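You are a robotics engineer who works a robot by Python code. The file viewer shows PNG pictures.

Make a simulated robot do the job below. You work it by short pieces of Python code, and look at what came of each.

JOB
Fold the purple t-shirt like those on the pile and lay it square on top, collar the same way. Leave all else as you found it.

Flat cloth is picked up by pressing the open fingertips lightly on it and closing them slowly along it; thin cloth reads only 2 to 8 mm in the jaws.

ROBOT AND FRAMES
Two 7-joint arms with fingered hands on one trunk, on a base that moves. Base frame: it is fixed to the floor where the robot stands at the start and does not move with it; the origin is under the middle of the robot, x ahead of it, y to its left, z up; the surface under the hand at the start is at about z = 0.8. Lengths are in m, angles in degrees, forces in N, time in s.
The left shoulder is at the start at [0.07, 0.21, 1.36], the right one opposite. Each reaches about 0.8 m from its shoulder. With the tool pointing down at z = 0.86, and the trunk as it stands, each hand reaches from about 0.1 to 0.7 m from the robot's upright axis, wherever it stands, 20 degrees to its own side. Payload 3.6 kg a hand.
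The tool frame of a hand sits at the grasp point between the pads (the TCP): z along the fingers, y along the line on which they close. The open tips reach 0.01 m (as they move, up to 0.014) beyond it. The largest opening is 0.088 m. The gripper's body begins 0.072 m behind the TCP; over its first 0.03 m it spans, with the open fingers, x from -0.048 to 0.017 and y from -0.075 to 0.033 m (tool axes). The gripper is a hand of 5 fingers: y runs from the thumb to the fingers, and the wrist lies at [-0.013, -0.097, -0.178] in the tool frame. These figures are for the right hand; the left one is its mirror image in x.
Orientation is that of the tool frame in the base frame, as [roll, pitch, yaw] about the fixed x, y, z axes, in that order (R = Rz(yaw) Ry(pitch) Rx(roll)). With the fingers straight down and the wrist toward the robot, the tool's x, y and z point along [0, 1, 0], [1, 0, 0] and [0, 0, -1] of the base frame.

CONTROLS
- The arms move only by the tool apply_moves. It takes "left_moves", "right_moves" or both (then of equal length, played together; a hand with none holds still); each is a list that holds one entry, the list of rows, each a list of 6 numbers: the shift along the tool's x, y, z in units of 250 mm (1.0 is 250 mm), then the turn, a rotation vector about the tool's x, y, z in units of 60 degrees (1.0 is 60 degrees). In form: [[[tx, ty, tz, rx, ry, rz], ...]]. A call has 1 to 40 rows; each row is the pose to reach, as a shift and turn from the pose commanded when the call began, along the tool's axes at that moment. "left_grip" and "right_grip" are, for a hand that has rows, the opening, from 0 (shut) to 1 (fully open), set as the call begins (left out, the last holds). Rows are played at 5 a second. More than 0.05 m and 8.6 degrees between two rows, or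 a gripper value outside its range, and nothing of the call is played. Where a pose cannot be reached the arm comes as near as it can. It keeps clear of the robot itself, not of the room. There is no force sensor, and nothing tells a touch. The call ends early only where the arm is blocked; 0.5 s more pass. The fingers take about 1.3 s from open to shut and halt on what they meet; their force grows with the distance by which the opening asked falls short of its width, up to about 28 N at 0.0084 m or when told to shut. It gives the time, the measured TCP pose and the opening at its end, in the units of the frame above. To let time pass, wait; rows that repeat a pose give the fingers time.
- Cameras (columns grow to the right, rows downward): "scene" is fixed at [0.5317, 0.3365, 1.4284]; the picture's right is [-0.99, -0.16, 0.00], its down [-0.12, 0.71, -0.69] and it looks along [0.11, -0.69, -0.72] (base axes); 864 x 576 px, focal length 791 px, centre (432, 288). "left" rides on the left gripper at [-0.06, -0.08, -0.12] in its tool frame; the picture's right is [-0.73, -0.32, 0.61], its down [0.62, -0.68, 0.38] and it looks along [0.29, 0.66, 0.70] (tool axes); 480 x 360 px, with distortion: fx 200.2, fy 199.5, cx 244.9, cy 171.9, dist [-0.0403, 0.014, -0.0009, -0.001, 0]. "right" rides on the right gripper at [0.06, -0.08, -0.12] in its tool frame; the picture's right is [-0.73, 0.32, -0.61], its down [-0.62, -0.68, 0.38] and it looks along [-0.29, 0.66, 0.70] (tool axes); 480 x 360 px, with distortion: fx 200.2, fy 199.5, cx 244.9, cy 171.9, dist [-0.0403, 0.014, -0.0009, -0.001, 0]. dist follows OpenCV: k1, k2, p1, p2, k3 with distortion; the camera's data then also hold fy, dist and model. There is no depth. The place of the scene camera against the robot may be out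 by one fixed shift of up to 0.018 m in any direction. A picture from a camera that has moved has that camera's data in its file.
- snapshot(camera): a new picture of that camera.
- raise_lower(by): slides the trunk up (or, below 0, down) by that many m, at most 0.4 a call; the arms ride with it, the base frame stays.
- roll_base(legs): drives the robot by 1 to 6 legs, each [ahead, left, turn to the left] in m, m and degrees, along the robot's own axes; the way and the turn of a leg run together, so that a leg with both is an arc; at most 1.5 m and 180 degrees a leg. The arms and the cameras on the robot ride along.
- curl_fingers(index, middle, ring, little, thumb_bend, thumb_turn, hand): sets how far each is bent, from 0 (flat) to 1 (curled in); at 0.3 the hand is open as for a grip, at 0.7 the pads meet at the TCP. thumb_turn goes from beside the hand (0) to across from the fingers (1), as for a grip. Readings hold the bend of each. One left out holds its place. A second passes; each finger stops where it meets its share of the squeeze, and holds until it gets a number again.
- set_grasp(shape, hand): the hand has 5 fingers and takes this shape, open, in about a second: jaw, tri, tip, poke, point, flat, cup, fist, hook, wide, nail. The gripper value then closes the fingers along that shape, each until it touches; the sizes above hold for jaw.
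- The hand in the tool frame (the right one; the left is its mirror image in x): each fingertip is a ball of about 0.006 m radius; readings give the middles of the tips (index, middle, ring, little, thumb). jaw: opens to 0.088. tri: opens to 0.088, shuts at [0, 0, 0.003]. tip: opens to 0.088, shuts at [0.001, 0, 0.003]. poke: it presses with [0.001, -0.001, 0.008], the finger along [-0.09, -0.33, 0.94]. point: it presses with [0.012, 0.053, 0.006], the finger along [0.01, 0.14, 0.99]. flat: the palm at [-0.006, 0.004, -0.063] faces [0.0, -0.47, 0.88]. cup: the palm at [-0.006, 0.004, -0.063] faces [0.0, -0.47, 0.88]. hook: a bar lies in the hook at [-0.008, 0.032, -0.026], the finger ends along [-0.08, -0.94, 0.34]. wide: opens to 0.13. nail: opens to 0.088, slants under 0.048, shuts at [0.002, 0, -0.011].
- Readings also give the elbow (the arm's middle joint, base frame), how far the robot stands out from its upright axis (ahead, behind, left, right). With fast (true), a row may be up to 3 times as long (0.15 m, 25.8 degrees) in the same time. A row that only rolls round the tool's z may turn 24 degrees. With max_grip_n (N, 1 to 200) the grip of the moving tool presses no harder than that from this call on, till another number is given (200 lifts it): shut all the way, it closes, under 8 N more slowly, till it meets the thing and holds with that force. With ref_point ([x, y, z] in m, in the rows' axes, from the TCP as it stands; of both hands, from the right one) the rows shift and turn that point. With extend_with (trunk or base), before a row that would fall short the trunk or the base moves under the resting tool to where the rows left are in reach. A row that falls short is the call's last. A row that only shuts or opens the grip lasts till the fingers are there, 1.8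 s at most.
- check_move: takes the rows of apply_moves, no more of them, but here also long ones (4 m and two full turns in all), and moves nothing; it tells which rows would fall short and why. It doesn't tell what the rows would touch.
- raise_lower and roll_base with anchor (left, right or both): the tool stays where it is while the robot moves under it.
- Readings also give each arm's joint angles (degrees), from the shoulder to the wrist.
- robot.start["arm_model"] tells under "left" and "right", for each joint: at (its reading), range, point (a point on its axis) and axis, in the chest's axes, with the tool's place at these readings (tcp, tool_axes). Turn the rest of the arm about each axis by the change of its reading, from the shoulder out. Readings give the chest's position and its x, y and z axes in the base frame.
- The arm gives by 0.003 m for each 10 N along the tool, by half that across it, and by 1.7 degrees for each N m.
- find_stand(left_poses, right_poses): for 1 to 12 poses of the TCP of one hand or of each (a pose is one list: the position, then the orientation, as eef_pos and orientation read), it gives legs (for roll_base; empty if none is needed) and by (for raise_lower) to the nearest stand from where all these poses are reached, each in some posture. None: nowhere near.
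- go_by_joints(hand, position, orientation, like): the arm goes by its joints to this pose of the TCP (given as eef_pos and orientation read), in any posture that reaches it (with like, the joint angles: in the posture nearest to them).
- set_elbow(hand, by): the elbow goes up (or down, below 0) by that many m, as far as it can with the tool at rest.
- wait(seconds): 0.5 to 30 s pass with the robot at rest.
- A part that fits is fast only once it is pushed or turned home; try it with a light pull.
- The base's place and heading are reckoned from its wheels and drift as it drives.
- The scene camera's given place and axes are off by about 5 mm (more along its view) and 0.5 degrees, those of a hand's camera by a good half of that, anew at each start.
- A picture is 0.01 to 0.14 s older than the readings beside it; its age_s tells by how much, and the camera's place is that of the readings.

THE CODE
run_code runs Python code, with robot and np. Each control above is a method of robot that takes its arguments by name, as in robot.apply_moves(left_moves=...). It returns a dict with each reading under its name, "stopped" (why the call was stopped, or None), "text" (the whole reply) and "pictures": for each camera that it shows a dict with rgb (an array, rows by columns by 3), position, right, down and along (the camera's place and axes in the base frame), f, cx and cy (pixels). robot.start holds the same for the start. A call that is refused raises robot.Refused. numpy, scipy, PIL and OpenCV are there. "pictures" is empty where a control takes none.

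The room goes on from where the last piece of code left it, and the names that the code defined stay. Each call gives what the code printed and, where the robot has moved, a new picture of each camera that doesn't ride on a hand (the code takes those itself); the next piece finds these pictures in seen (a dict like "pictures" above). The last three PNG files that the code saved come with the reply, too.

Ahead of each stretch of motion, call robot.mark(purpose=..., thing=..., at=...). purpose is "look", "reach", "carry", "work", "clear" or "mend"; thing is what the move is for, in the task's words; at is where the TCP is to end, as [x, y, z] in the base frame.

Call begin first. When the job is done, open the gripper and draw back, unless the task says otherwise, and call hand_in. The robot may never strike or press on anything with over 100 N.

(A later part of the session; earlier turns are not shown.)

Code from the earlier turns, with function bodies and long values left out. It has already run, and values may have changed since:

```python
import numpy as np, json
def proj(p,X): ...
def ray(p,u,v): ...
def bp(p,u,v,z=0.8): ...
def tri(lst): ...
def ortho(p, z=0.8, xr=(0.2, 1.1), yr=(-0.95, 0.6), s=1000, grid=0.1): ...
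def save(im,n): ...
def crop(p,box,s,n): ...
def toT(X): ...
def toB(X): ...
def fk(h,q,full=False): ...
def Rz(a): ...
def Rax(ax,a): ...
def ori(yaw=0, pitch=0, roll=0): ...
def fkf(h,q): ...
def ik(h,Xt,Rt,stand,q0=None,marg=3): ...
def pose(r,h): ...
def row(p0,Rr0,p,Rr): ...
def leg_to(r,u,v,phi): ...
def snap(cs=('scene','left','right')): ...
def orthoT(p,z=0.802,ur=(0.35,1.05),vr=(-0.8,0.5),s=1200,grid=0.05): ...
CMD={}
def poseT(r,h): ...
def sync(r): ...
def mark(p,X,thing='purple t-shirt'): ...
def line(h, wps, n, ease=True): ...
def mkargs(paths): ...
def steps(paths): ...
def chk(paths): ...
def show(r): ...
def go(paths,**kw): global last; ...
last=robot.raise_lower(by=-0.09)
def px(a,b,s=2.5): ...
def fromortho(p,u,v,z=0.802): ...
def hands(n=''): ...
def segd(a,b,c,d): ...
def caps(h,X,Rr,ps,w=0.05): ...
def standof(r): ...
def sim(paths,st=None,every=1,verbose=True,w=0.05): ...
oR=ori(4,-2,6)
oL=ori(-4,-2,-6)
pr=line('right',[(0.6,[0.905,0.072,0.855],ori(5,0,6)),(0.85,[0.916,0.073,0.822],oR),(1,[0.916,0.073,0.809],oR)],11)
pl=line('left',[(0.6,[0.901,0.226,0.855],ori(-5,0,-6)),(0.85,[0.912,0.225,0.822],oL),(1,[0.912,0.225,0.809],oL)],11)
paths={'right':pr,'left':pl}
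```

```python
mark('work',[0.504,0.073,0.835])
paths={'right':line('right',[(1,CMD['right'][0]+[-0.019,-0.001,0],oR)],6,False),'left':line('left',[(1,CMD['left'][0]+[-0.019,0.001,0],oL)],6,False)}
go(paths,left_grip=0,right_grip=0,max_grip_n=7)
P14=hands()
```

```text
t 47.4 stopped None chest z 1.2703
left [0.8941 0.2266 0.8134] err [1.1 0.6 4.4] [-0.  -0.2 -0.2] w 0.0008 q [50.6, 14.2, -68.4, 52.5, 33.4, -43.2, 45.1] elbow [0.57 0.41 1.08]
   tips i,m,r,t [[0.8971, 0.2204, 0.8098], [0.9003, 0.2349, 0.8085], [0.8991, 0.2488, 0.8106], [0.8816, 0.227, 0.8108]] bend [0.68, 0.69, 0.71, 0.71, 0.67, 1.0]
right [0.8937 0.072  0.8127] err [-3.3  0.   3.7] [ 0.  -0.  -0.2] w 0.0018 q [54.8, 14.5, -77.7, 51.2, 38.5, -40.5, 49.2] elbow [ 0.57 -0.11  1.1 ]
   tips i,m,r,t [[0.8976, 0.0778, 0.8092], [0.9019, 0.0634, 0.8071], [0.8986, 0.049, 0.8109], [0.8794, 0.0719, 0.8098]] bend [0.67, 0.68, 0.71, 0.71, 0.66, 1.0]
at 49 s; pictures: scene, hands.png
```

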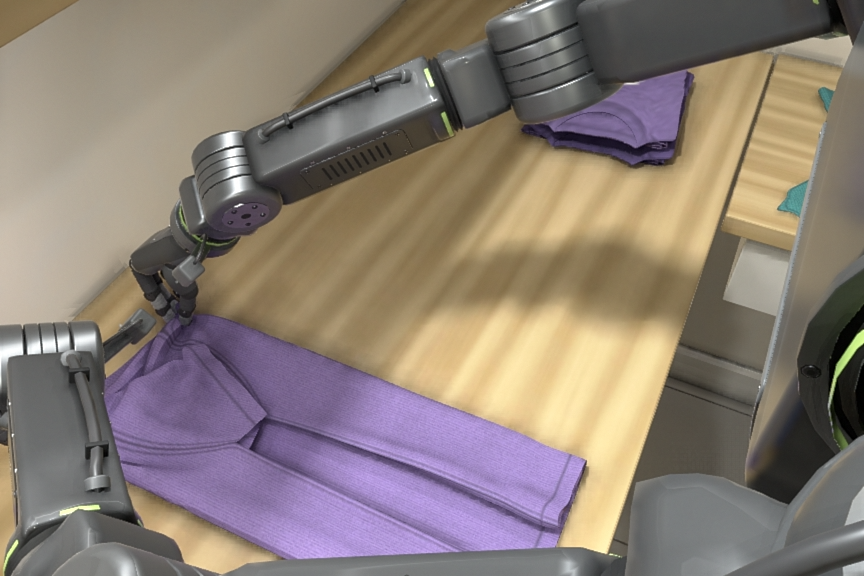

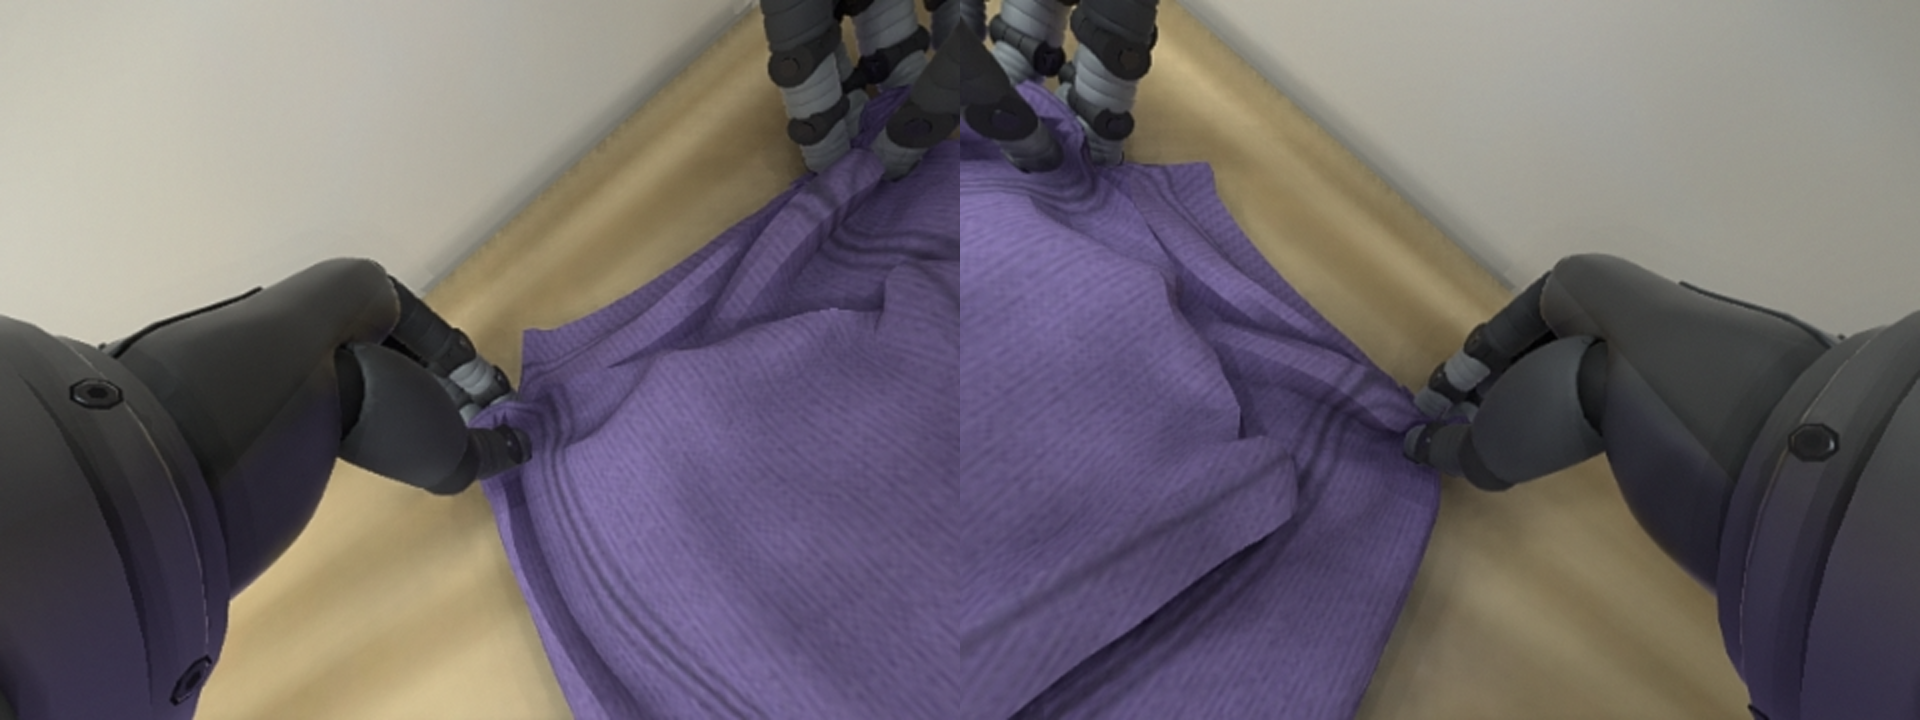

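```python
def both(wps,n,ease=True):
    # wps: (t,u,half_gap,z,yaw,pitch,roll)
    return {h:line(h,[(t,[u+du,VC-s*g,z],ori(s*y,p,s*r)) for t,u,g,z,y,p,r in wps],n,ease) for h,s,du in (('right',1,0.002),('left',-1,0))}
VC=0.1495
pa=both([(0.4,0.884,0.0775,0.835,4,1,6),(1,0.845,0.078,0.882,6,8,6)],5)
sv=dict(CMD)
for h in pa: CMD[h]=pa[h][-1]
pb=both([(0.2,0.78,0.078,0.94,8,16,6),(0.42,0.70,0.078,0.975,10,25,6),(0.62,0.62,0.078,0.93,12,32,6),(0.82,0.55,0.078,0.875,12,36,6),(1,0.506,0.078,0.838,12,38,6)],16)
CMD.update(sv)
full={h:pa[h]+pb[h] for h in pa}
sim(full,w=0)
if chk(full):
    go(pa,left_grip=0,right_grip=0,max_grip_n=18);P15=hands()
```

```text
clearance 21 22 26 30 33 35 37 40 44 48 52 57 62 67 70 71 71 72 72 72 72
right max step 0.0388 3.2
left max step 0.0388 3.2
every row is in reach
t 51.6 stopped None chest z 1.2701
left [0.8452 0.227  0.8816] err [ 0.2 -0.5 -0.4] [-0.2  0.2  0. ] w 0.0001 q [45.3, 29.7, -67.7, 88.6, 17.7, -53.7, 61.3] elbow [0.53 0.49 1.08]
   tips i,m,r,t [[0.8477, 0.2197, 0.878], [0.8506, 0.236, 0.8763], [0.8473, 0.249, 0.8788], [0.8358, 0.2273, 0.8771]] bend [0.68, 0.7, 0.72, 0.72, 0.69, 1.0]
right [0.8437 0.0709 0.8833] err [-3.3 -0.6  1.3] [-0.1  0.   0.1] w 0.0 q [51.2, 31.2, -76.3, 88.9, 19.3, -52.0, 67.2] elbow [ 0.54 -0.2   1.1 ]
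   tips i,m,r,t [[0.8449, 0.076, 0.8795], [0.8463, 0.0601, 0.8784], [0.8437, 0.0474, 0.8808], [0.8351, 0.0707, 0.879]] bend [0.7, 0.71, 0.72, 0.72, 0.68, 1.0]
at 52 s; pictures: scene, hands.png
```

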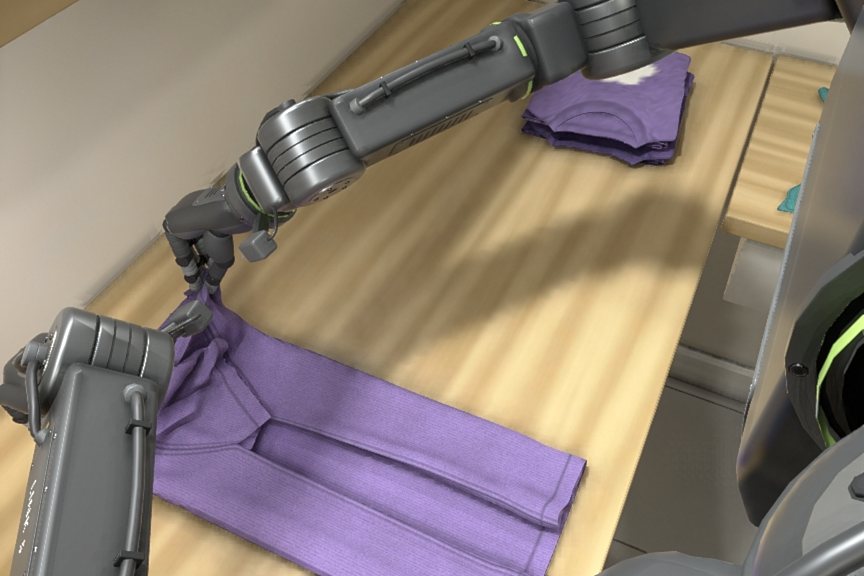

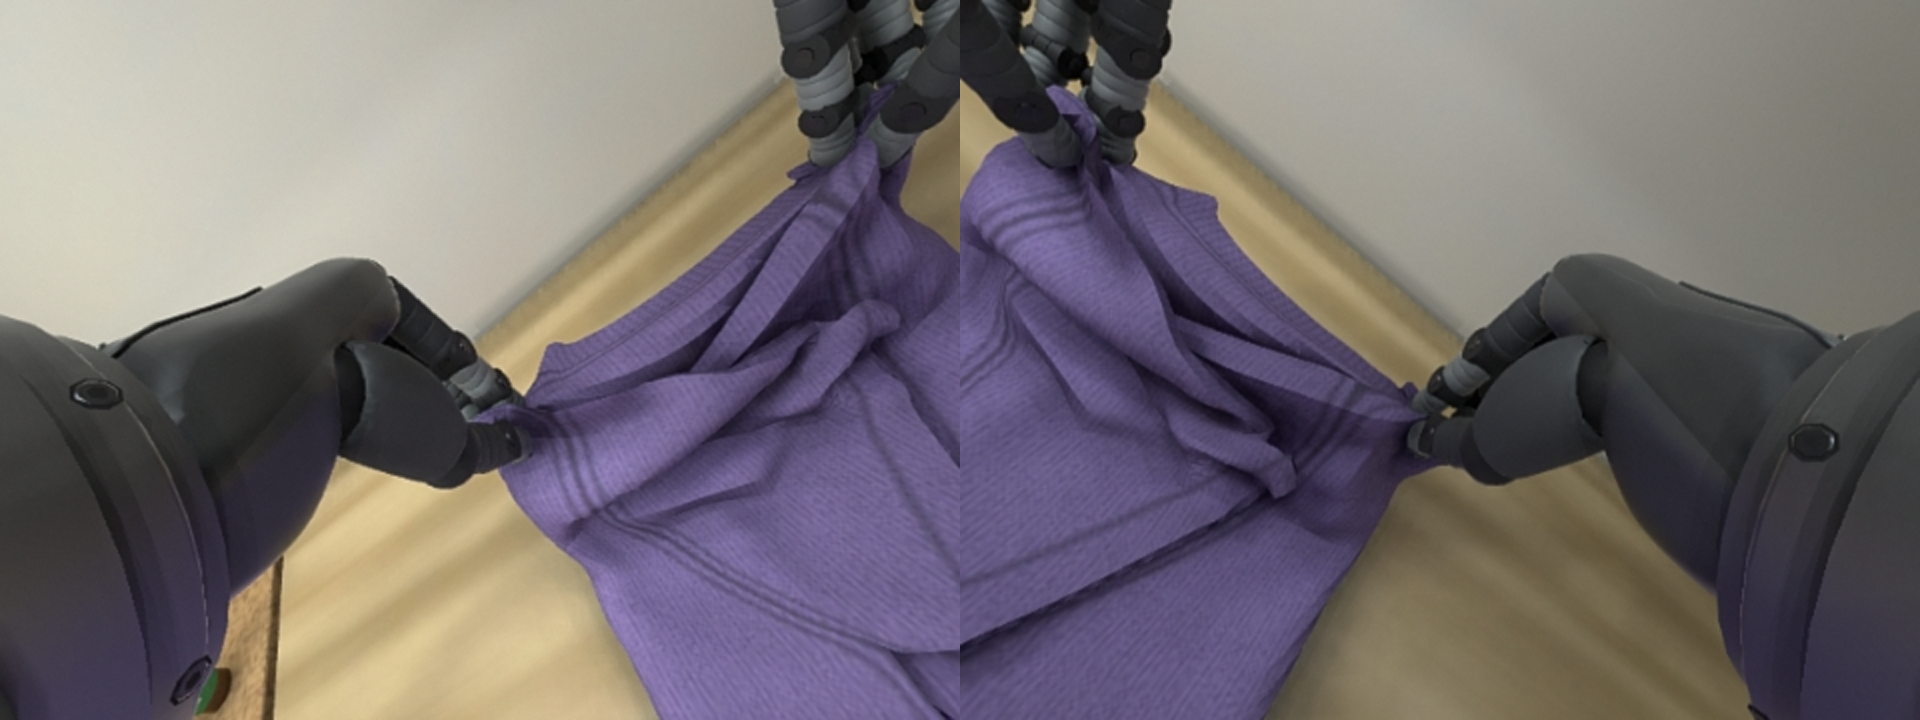

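```python
pb=both([(0.2,0.79,0.078,0.955,8,16,6),(0.42,0.70,0.078,0.985,10,25,6),(0.62,0.62,0.078,0.94,12,32,6),(0.82,0.552,0.078,0.882,12,36,6),(1,0.512,0.078,0.845,12,38,6)],17)
if chk(pb):
    go(pb);P16=hands()
    save(orthoT(P16['scene'],0.815,(0.38,0.85),(-0.05,0.35),2200,0.02),'o_scene.png')
```

```text
right max step 0.0356 3.0
left max step 0.0356 3.0
every row is in reach
t 56.4 stopped None chest z 1.2698
left [0.5121 0.2274 0.8448] err [ 0.1 -0.1 -0.2] [-0.1  0.4  0.2] w 0.0001 q [-0.8, 47.0, -86.4, 119.6, -78.6, -67.3, 107.8] elbow [0.33 0.56 1.04]
   tips i,m,r,t [[0.5151, 0.2196, 0.8433], [0.5204, 0.2354, 0.8424], [0.5177, 0.2488, 0.8423], [0.5065, 0.2273, 0.8354]] bend [0.68, 0.69, 0.72, 0.72, 0.7, 1.0]
right [0.5123 0.0708 0.8455] err [-1.7 -0.7  0.5] [0.1 0.1 0.1] w 0.0 q [1.3, 47.3, -88.8, 119.8, -78.3, -68.1, 108.2] elbow [ 0.33 -0.27  1.04]
   tips i,m,r,t [[0.5145, 0.0764, 0.8431], [0.5182, 0.0609, 0.842], [0.5163, 0.0478, 0.8421], [0.5068, 0.0694, 0.8373]] bend [0.7, 0.71, 0.72, 0.72, 0.68, 1.0]
at 57 s; pictures: scene, hands.png, o_scene.png
```

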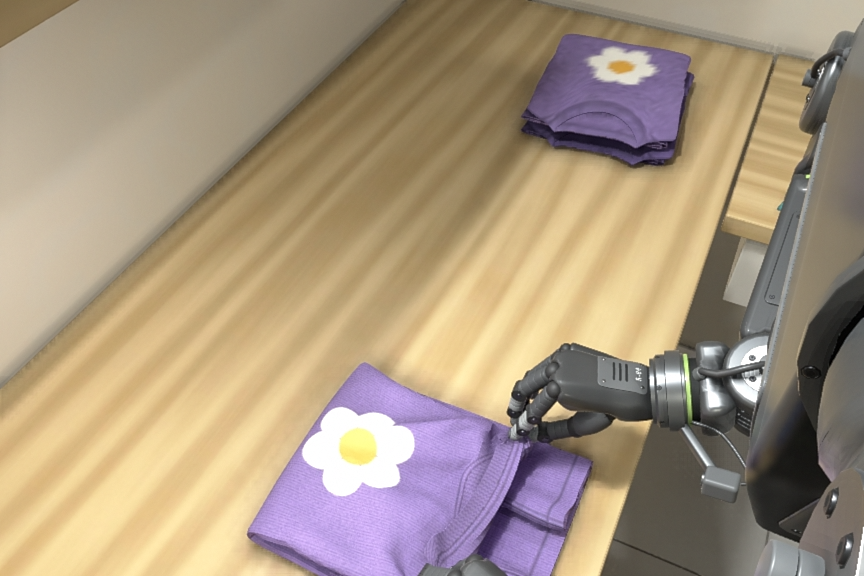

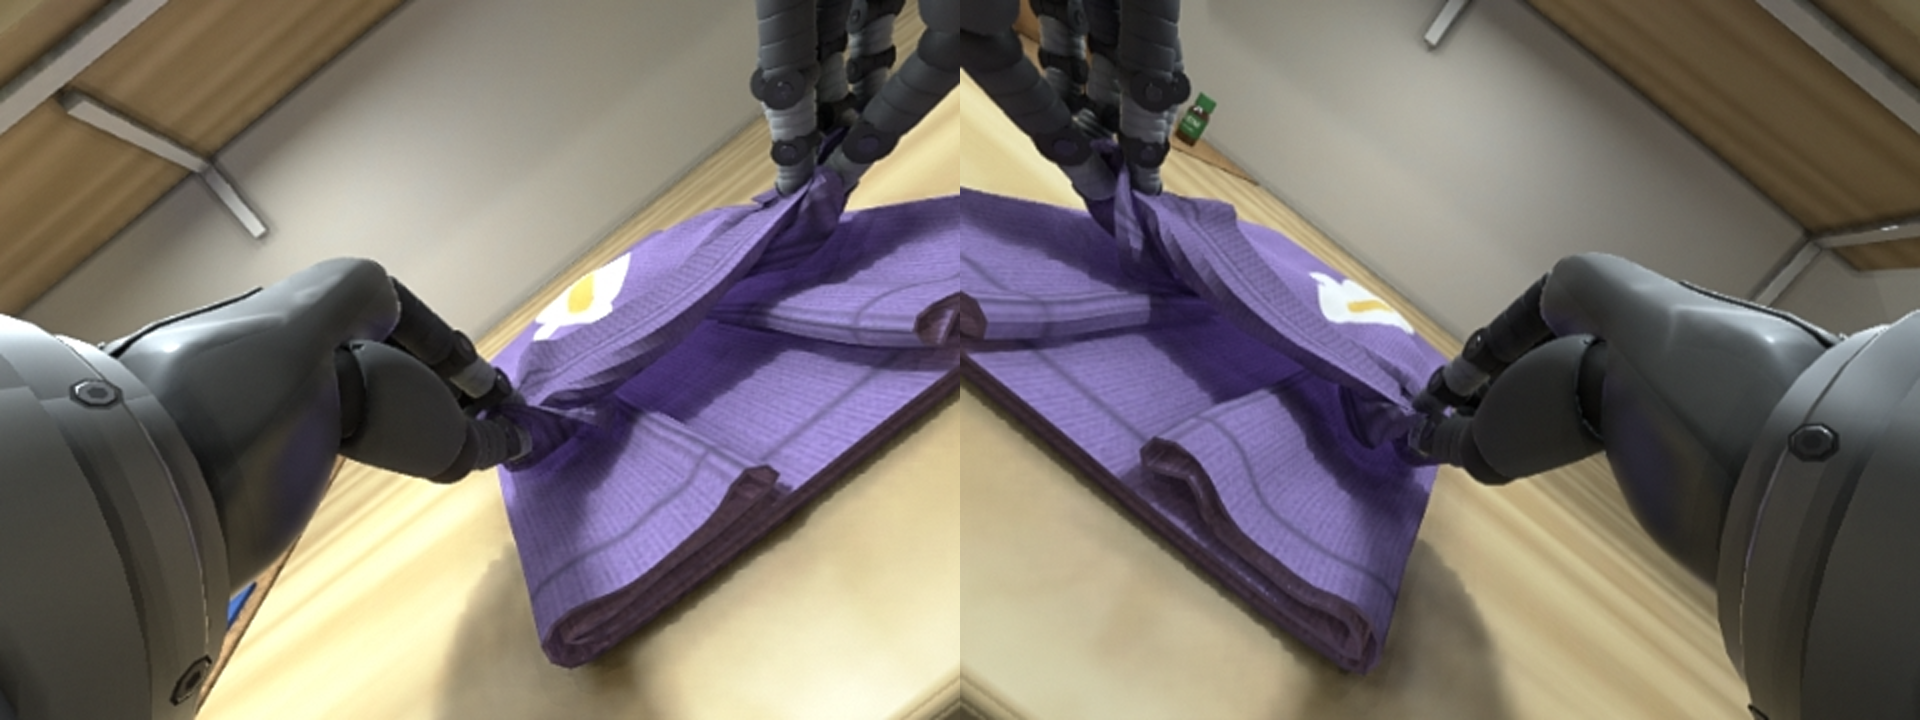

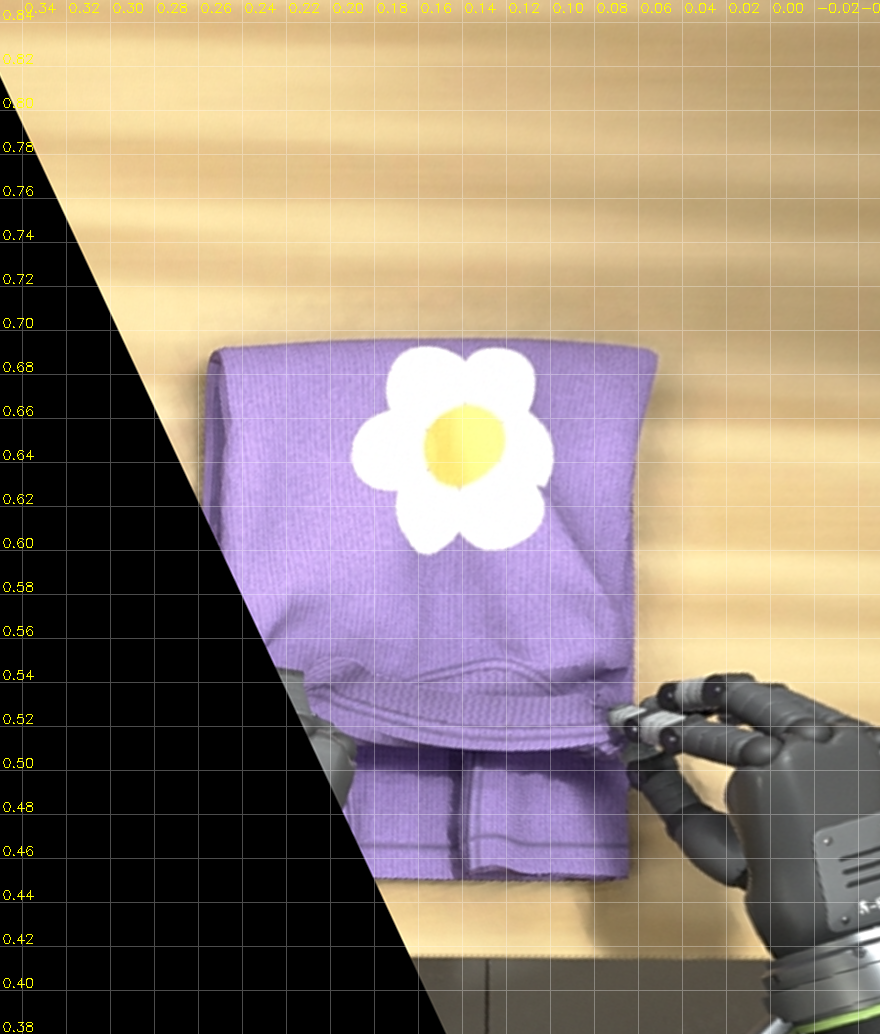

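```python
p1=both([(1,0.502,0.079,0.841,12,30,6)],3)
sv=dict(CMD)
for h in p1: CMD[h]=p1[h][-1]
p2=both([(0.3,0.494,0.079,0.846,11,21,6),(1,0.468,0.079,0.843,8,8,6)],7,False)
CMD.update(sv)
full={h:p1[h]+p2[h] for h in p1};sim(full,w=0.06)
if chk(full):
    go(p1)
    mark('clear',[0.47,0.07,0.843])
    go(p2,left_grip=0.06/0.088,right_grip=0.06/0.088);P17=hands()
    save(orthoT(P17['scene'],0.82,(0.38,0.85),(-0.05,0.35),2200,0.02),'o_scene.png')
```

```text
clearance 72 71 71 66 62 58 54 50 46 42
right max step 0.0063 4.3
left max step 0.0063 4.3
every row is in reach
t 57.6 stopped None chest z 1.2698
left [0.5016 0.2288 0.8413] err [-0.4  0.3  0.3] [-0.2 -0.1  0.1] w 0.0001 q [-1.3, 48.0, -85.6, 123.9, -69.2, -66.2, 101.8] elbow [0.32 0.57 1.04]
   tips i,m,r,t [[0.5044, 0.2211, 0.8392], [0.5096, 0.2368, 0.8381], [0.5069, 0.2503, 0.8386], [0.4948, 0.229, 0.8327]] bend [0.68, 0.69, 0.72, 0.72, 0.7, 1.0]
right [0.5017 0.07   0.8417] err [-2.3 -0.5  0.7] [ 0.1 -0.3 -0. ] w 0.0 q [0.9, 48.5, -87.9, 124.2, -68.6, -67.0, 102.1] elbow [ 0.33 -0.27  1.05]
   tips i,m,r,t [[0.5036, 0.0755, 0.8389], [0.5071, 0.0599, 0.8377], [0.5052, 0.0469, 0.8384], [0.4952, 0.0684, 0.8343]] bend [0.7, 0.71, 0.72, 0.72, 0.68, 1.0]
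t 59.5 stopped None chest z 1.2694
left [0.4673 0.2312 0.8414] err [-0.7  2.7 -1.6] [-0.2  0.1  0.1] w 0.0591 q [-7.0, 46.7, -76.1, 135.3, -40.0, -71.8, 82.3] elbow [0.3  0.57 1.04]
   tips i,m,r,t [[0.5021, 0.2205, 0.8434], [0.5038, 0.2341, 0.8425], [0.5072, 0.2491, 0.8439], [0.4307, 0.2364, 0.8344]] bend [0.43, 0.42, 0.43, 0.45, 0.44, 0.99]
right [0.468  0.0688 0.8436] err [-2.  -1.7  0.6] [-0.  -0.1 -0. ] w 0.0577 q [-5.1, 47.0, -78.1, 135.7, -39.7, -72.7, 82.7] elbow [ 0.31 -0.27  1.04]
   tips i,m,r,t [[0.5029, 0.0791, 0.8463], [0.5055, 0.0655, 0.845], [0.507, 0.0512, 0.8466], [0.4328, 0.0644, 0.8362]] bend [0.43, 0.42, 0.43, 0.43, 0.44, 0.99]
at 60 s; pictures: scene, hands.png, o_scene.png
```

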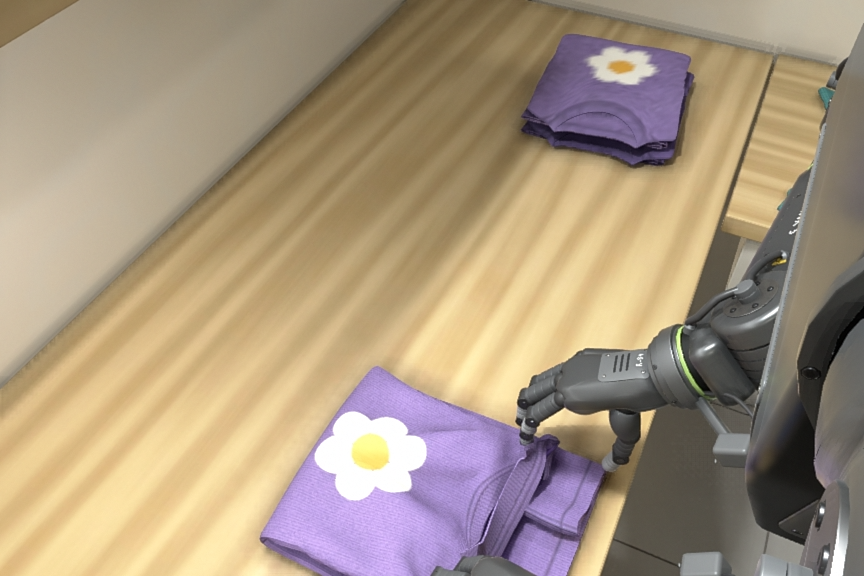

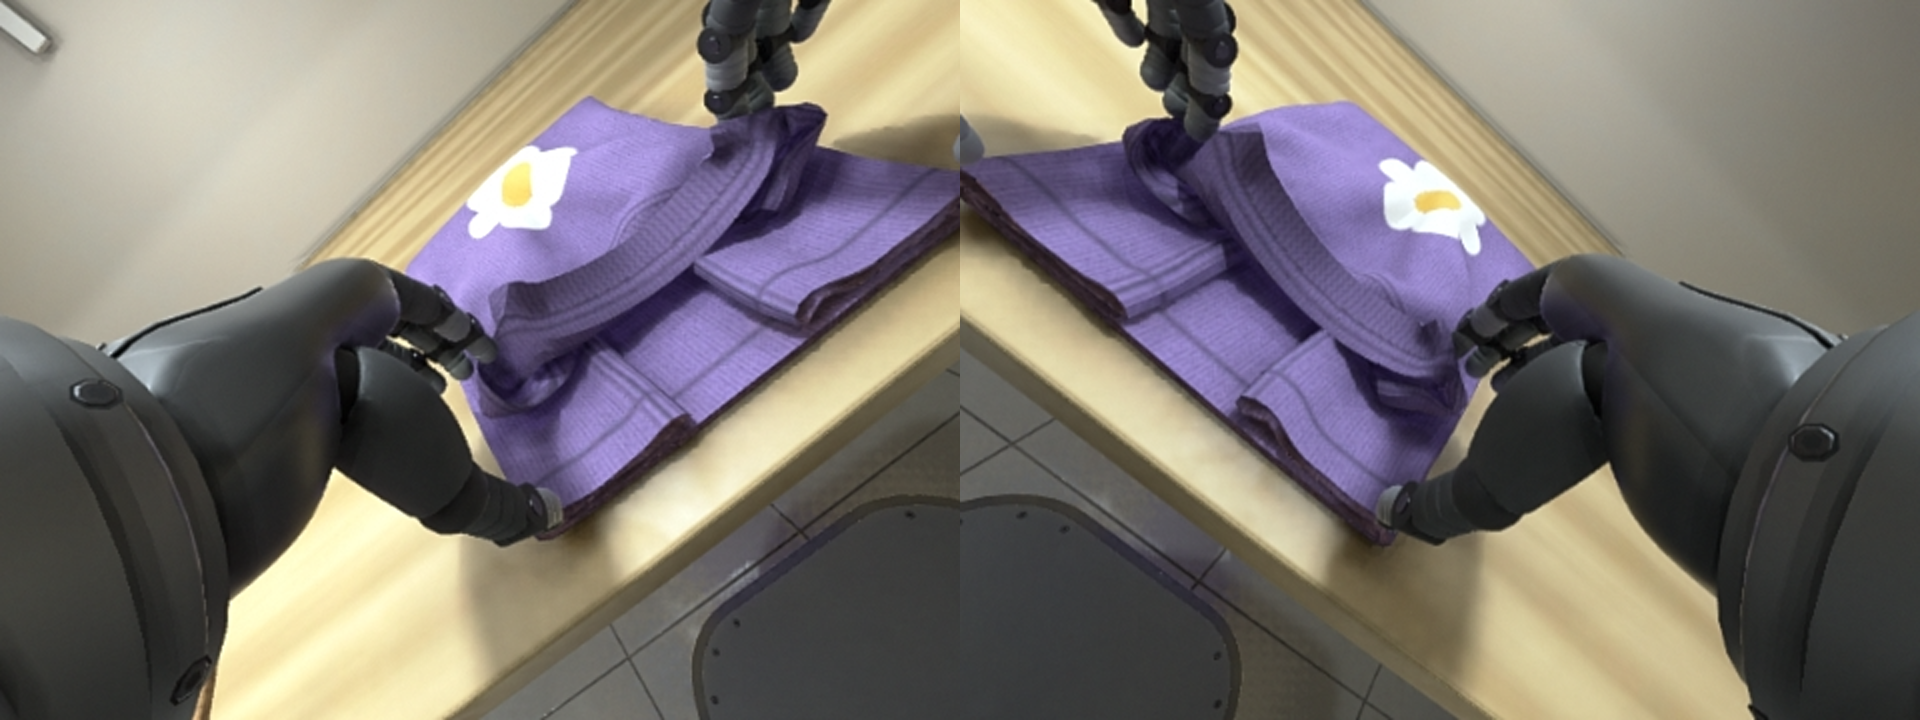

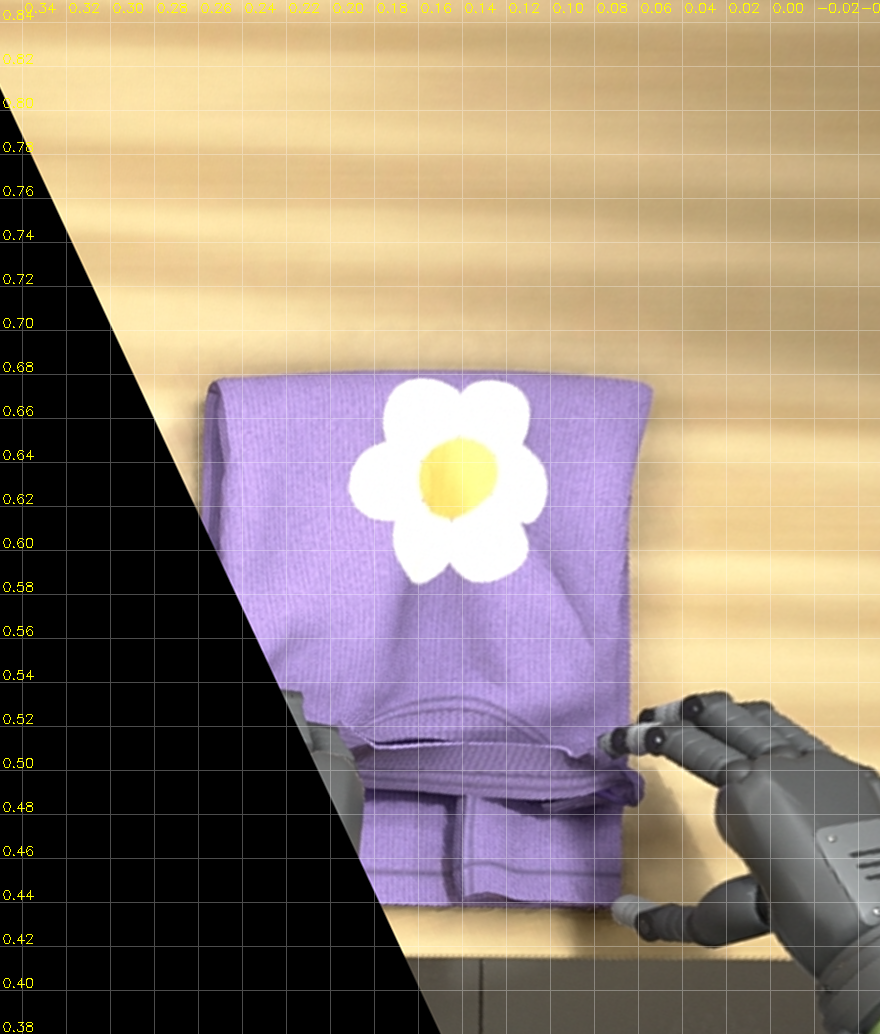

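```python
crop(P17['scene'],(420,390,640,576),6,'c1.png')
crop(P17['left'],(190,30,480,290),5,'c2.png')
crop(P17['right'],(0,30,290,290),5,'c3.png')
L17,R17=P17['left'],P17['right']
for n,l in {'collar tip L':[(L17,495/2,288/2),(R17,(1260-960)/2,132/2)],'collar tip R':[(L17,712/2,130/2),(R17,(1432-960)/2,322/2)],'flower':[(L17,517/2,185/2),(R17,(1437-960)/2,202/2)]}.items():
    X,e=tri(l);print(n,toT(X).round(4),e)
```

```text
collar tip L [0.5115 0.2001 0.8571] [np.float64(0.0006), np.float64(0.0006)]
collar tip R [0.4986 0.0953 0.8527] [np.float64(0.0007), np.float64(0.0007)]
flower [0.6272 0.1431 0.8321] [np.float64(0.0001), np.float64(0.0001)]
at 60 s; pictures: c1.png, c2.png, c3.png
```

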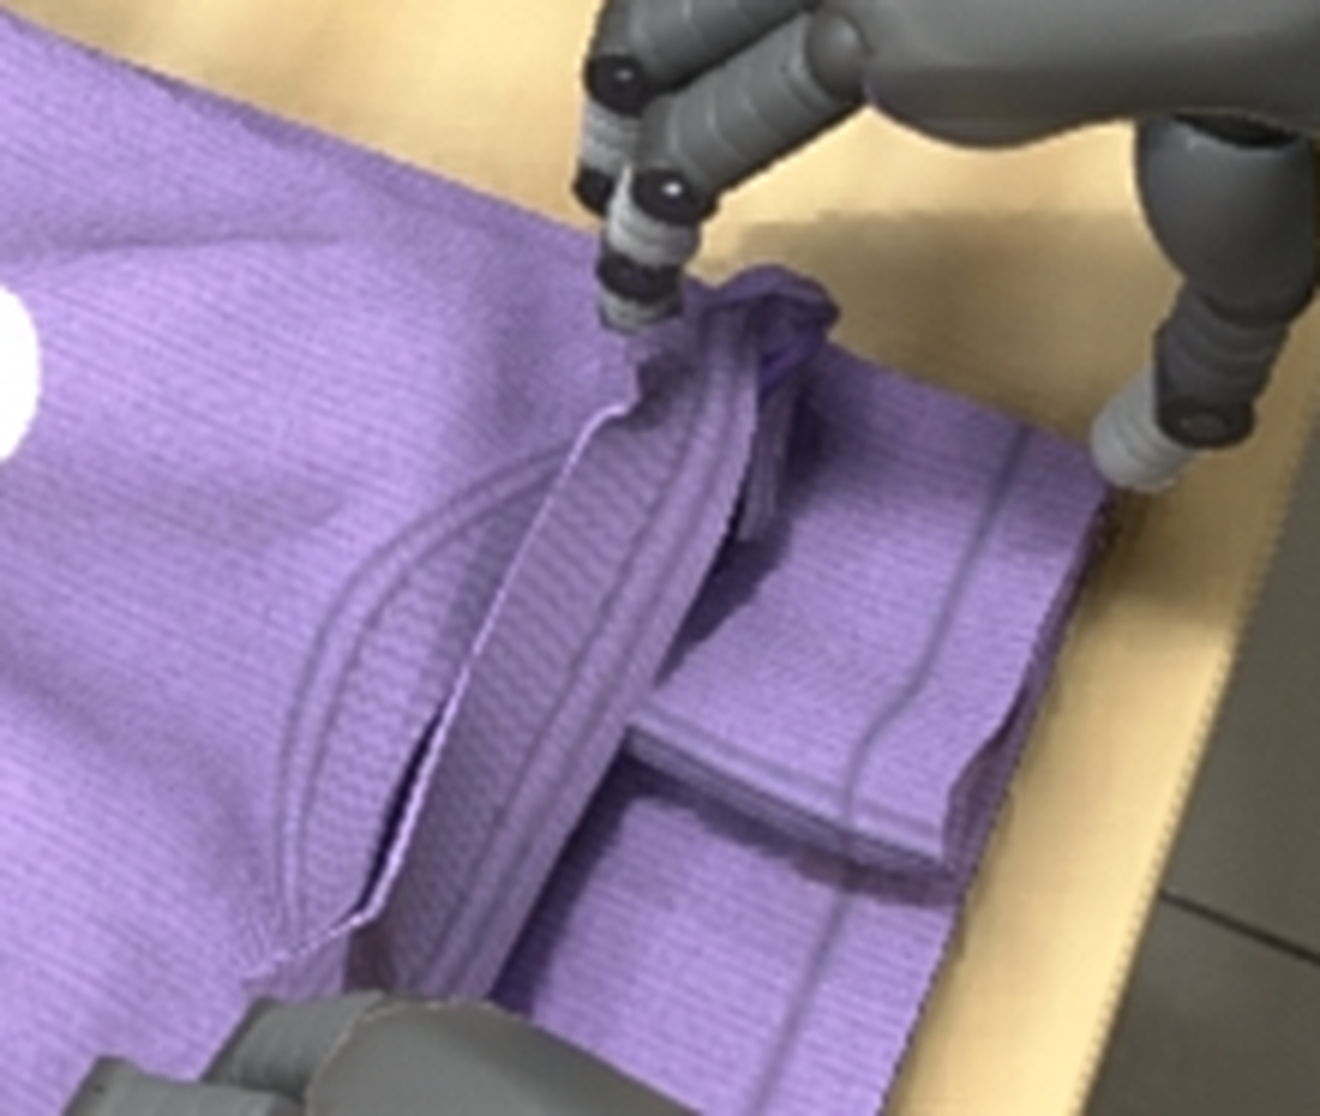

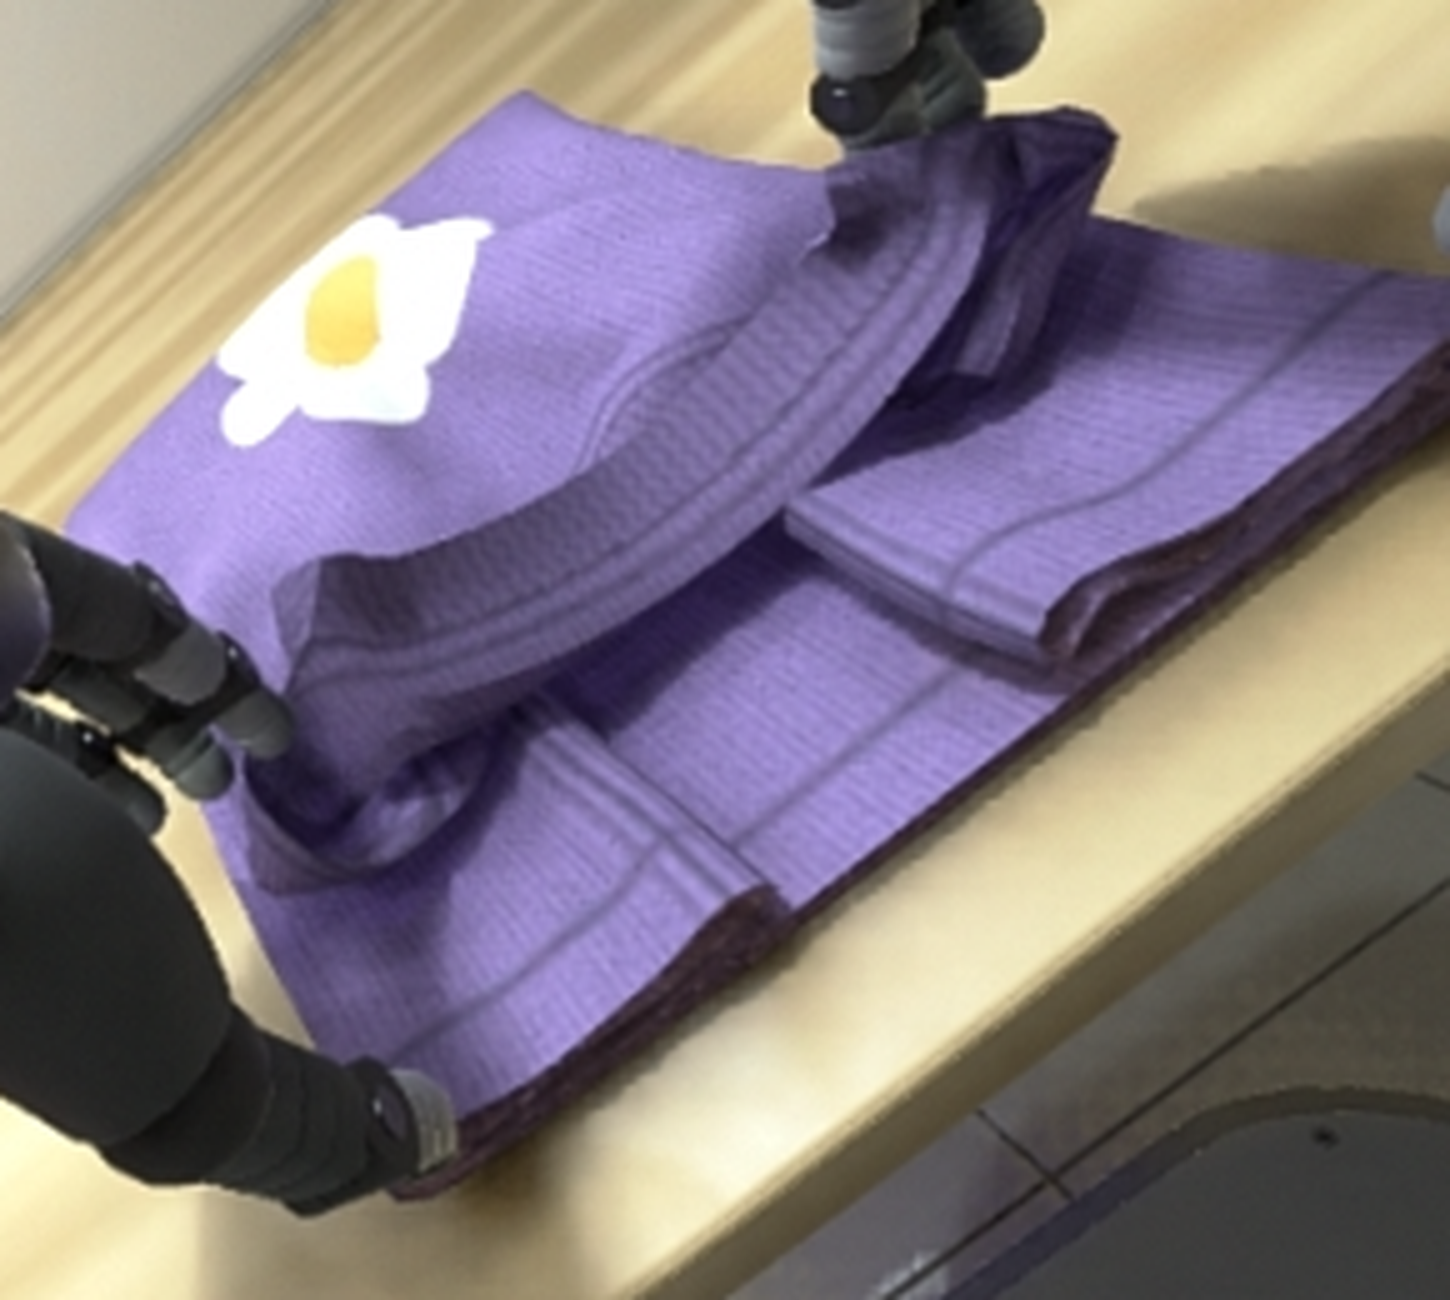

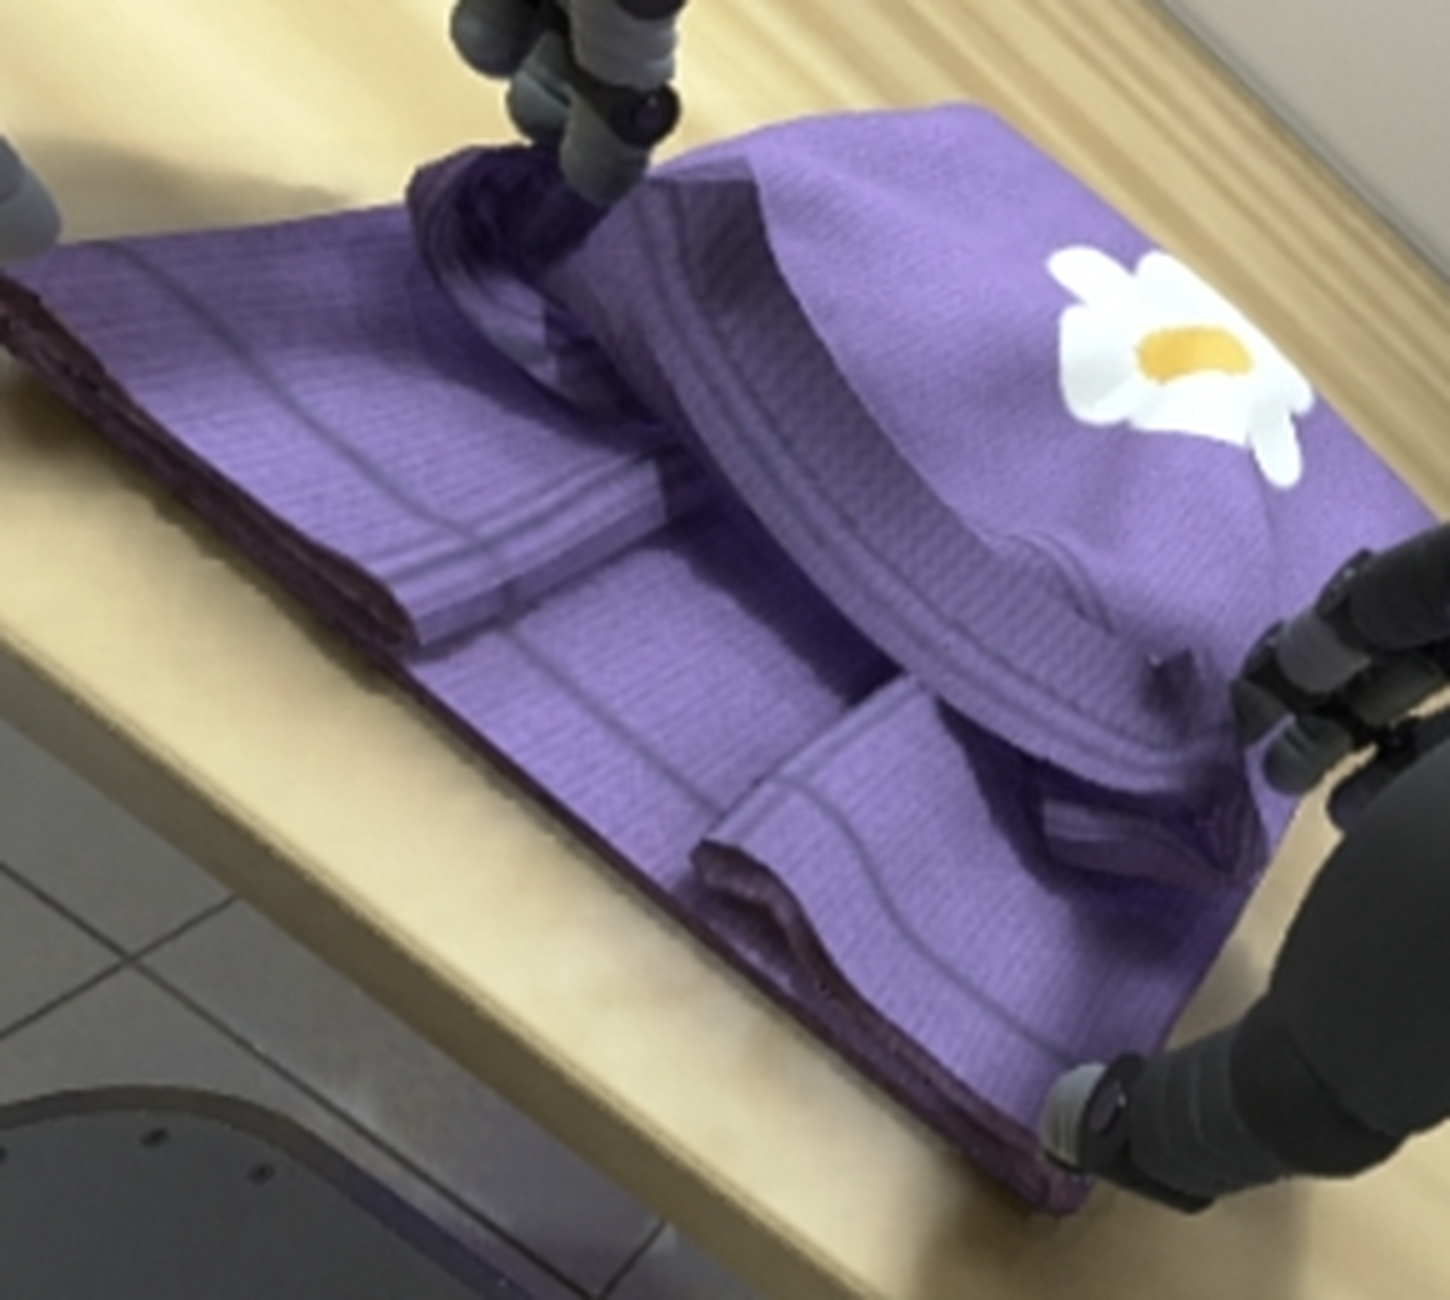

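```python
mark('work',[0.42,0.08,0.836])
ps=both([(0.18,0.490,0.077,0.844,14,8,6),(0.38,0.498,0.068,0.840,28,10,6),(0.62,0.464,0.068,0.834,28,12,6),(1,0.412,0.070,0.830,26,14,6)],16,False)
sim(ps,w=0.06)
for h in ps:
    print(h,[ (X+Rr@np.array([0.005*(1 if h=='right' else -1),0.036,0.003])).round(3).tolist() for X,Rr in ps[h][1::2]])
chk(ps)
```

```text
clearance 48 54 61 72 74 64 63 64 64 64 65 66 67 68 70 71
right [[0.521, 0.084, 0.847], [0.528, 0.092, 0.846], [0.529, 0.103, 0.844], [0.516, 0.103, 0.841], [0.494, 0.103, 0.839], [0.477, 0.102, 0.838], [0.46, 0.101, 0.837], [0.444, 0.1, 0.836]]
left [[0.519, 0.215, 0.847], [0.526, 0.207, 0.846], [0.527, 0.196, 0.844], [0.514, 0.196, 0.841], [0.492, 0.196, 0.839], [0.475, 0.197, 0.838], [0.458, 0.198, 0.837], [0.442, 0.199, 0.836]]
right max step 0.0117 4.4
left max step 0.0117 4.4
every row is in reach
at 60 s; pictures: scene
```

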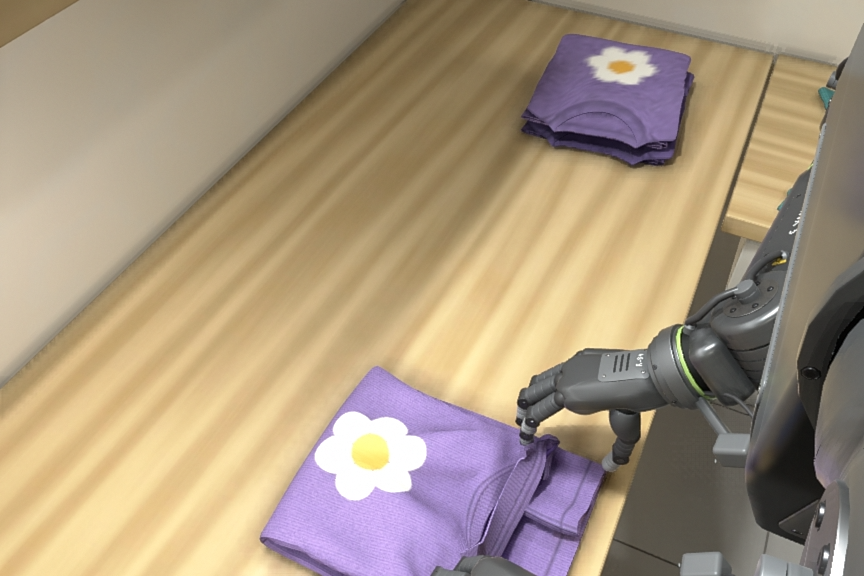

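```python
ps=both([(0.18,0.489,0.077,0.845,14,7,6),(0.38,0.496,0.068,0.841,28,8,6),(0.62,0.464,0.068,0.834,28,12,6),(1,0.414,0.070,0.830,26,14,6)],16,False)
if chk(ps):
    go(ps);P18=hands()
    save(orthoT(P18['scene'],0.82,(0.38,0.85),(-0.05,0.35),2200,0.02),'o_scene.png')
```

```text
right max step 0.0111 4.4
left max step 0.0111 4.4
every row is in reach
t 63.4 stopped None chest z 1.2691
left [0.4126 0.2209 0.8283] err [-1.4  1.4 -1.7] [0.  0.2 0. ] w 0.0591 q [-12.3, 52.7, -80.6, 131.5, -55.4, -54.2, 83.0] elbow [0.28 0.59 1.06]
   tips i,m,r,t [[0.4421, 0.2001, 0.834], [0.448, 0.2125, 0.8331], [0.4557, 0.2258, 0.8347], [0.3803, 0.2369, 0.8175]] bend [0.43, 0.42, 0.43, 0.45, 0.44, 0.99]
right [0.4155 0.079  0.8294] err [-0.5 -0.5 -0.6] [-0.1 -0.1  0. ] w 0.0577 q [-10.1, 52.8, -82.6, 131.6, -54.9, -54.8, 83.1] elbow [ 0.29 -0.29  1.06]
   tips i,m,r,t [[0.4451, 0.0994, 0.8358], [0.4519, 0.0874, 0.8346], [0.4575, 0.0742, 0.8362], [0.3843, 0.0643, 0.8183]] bend [0.43, 0.42, 0.43, 0.43, 0.44, 0.99]
at 63 s; pictures: scene, hands.png, o_scene.png
```

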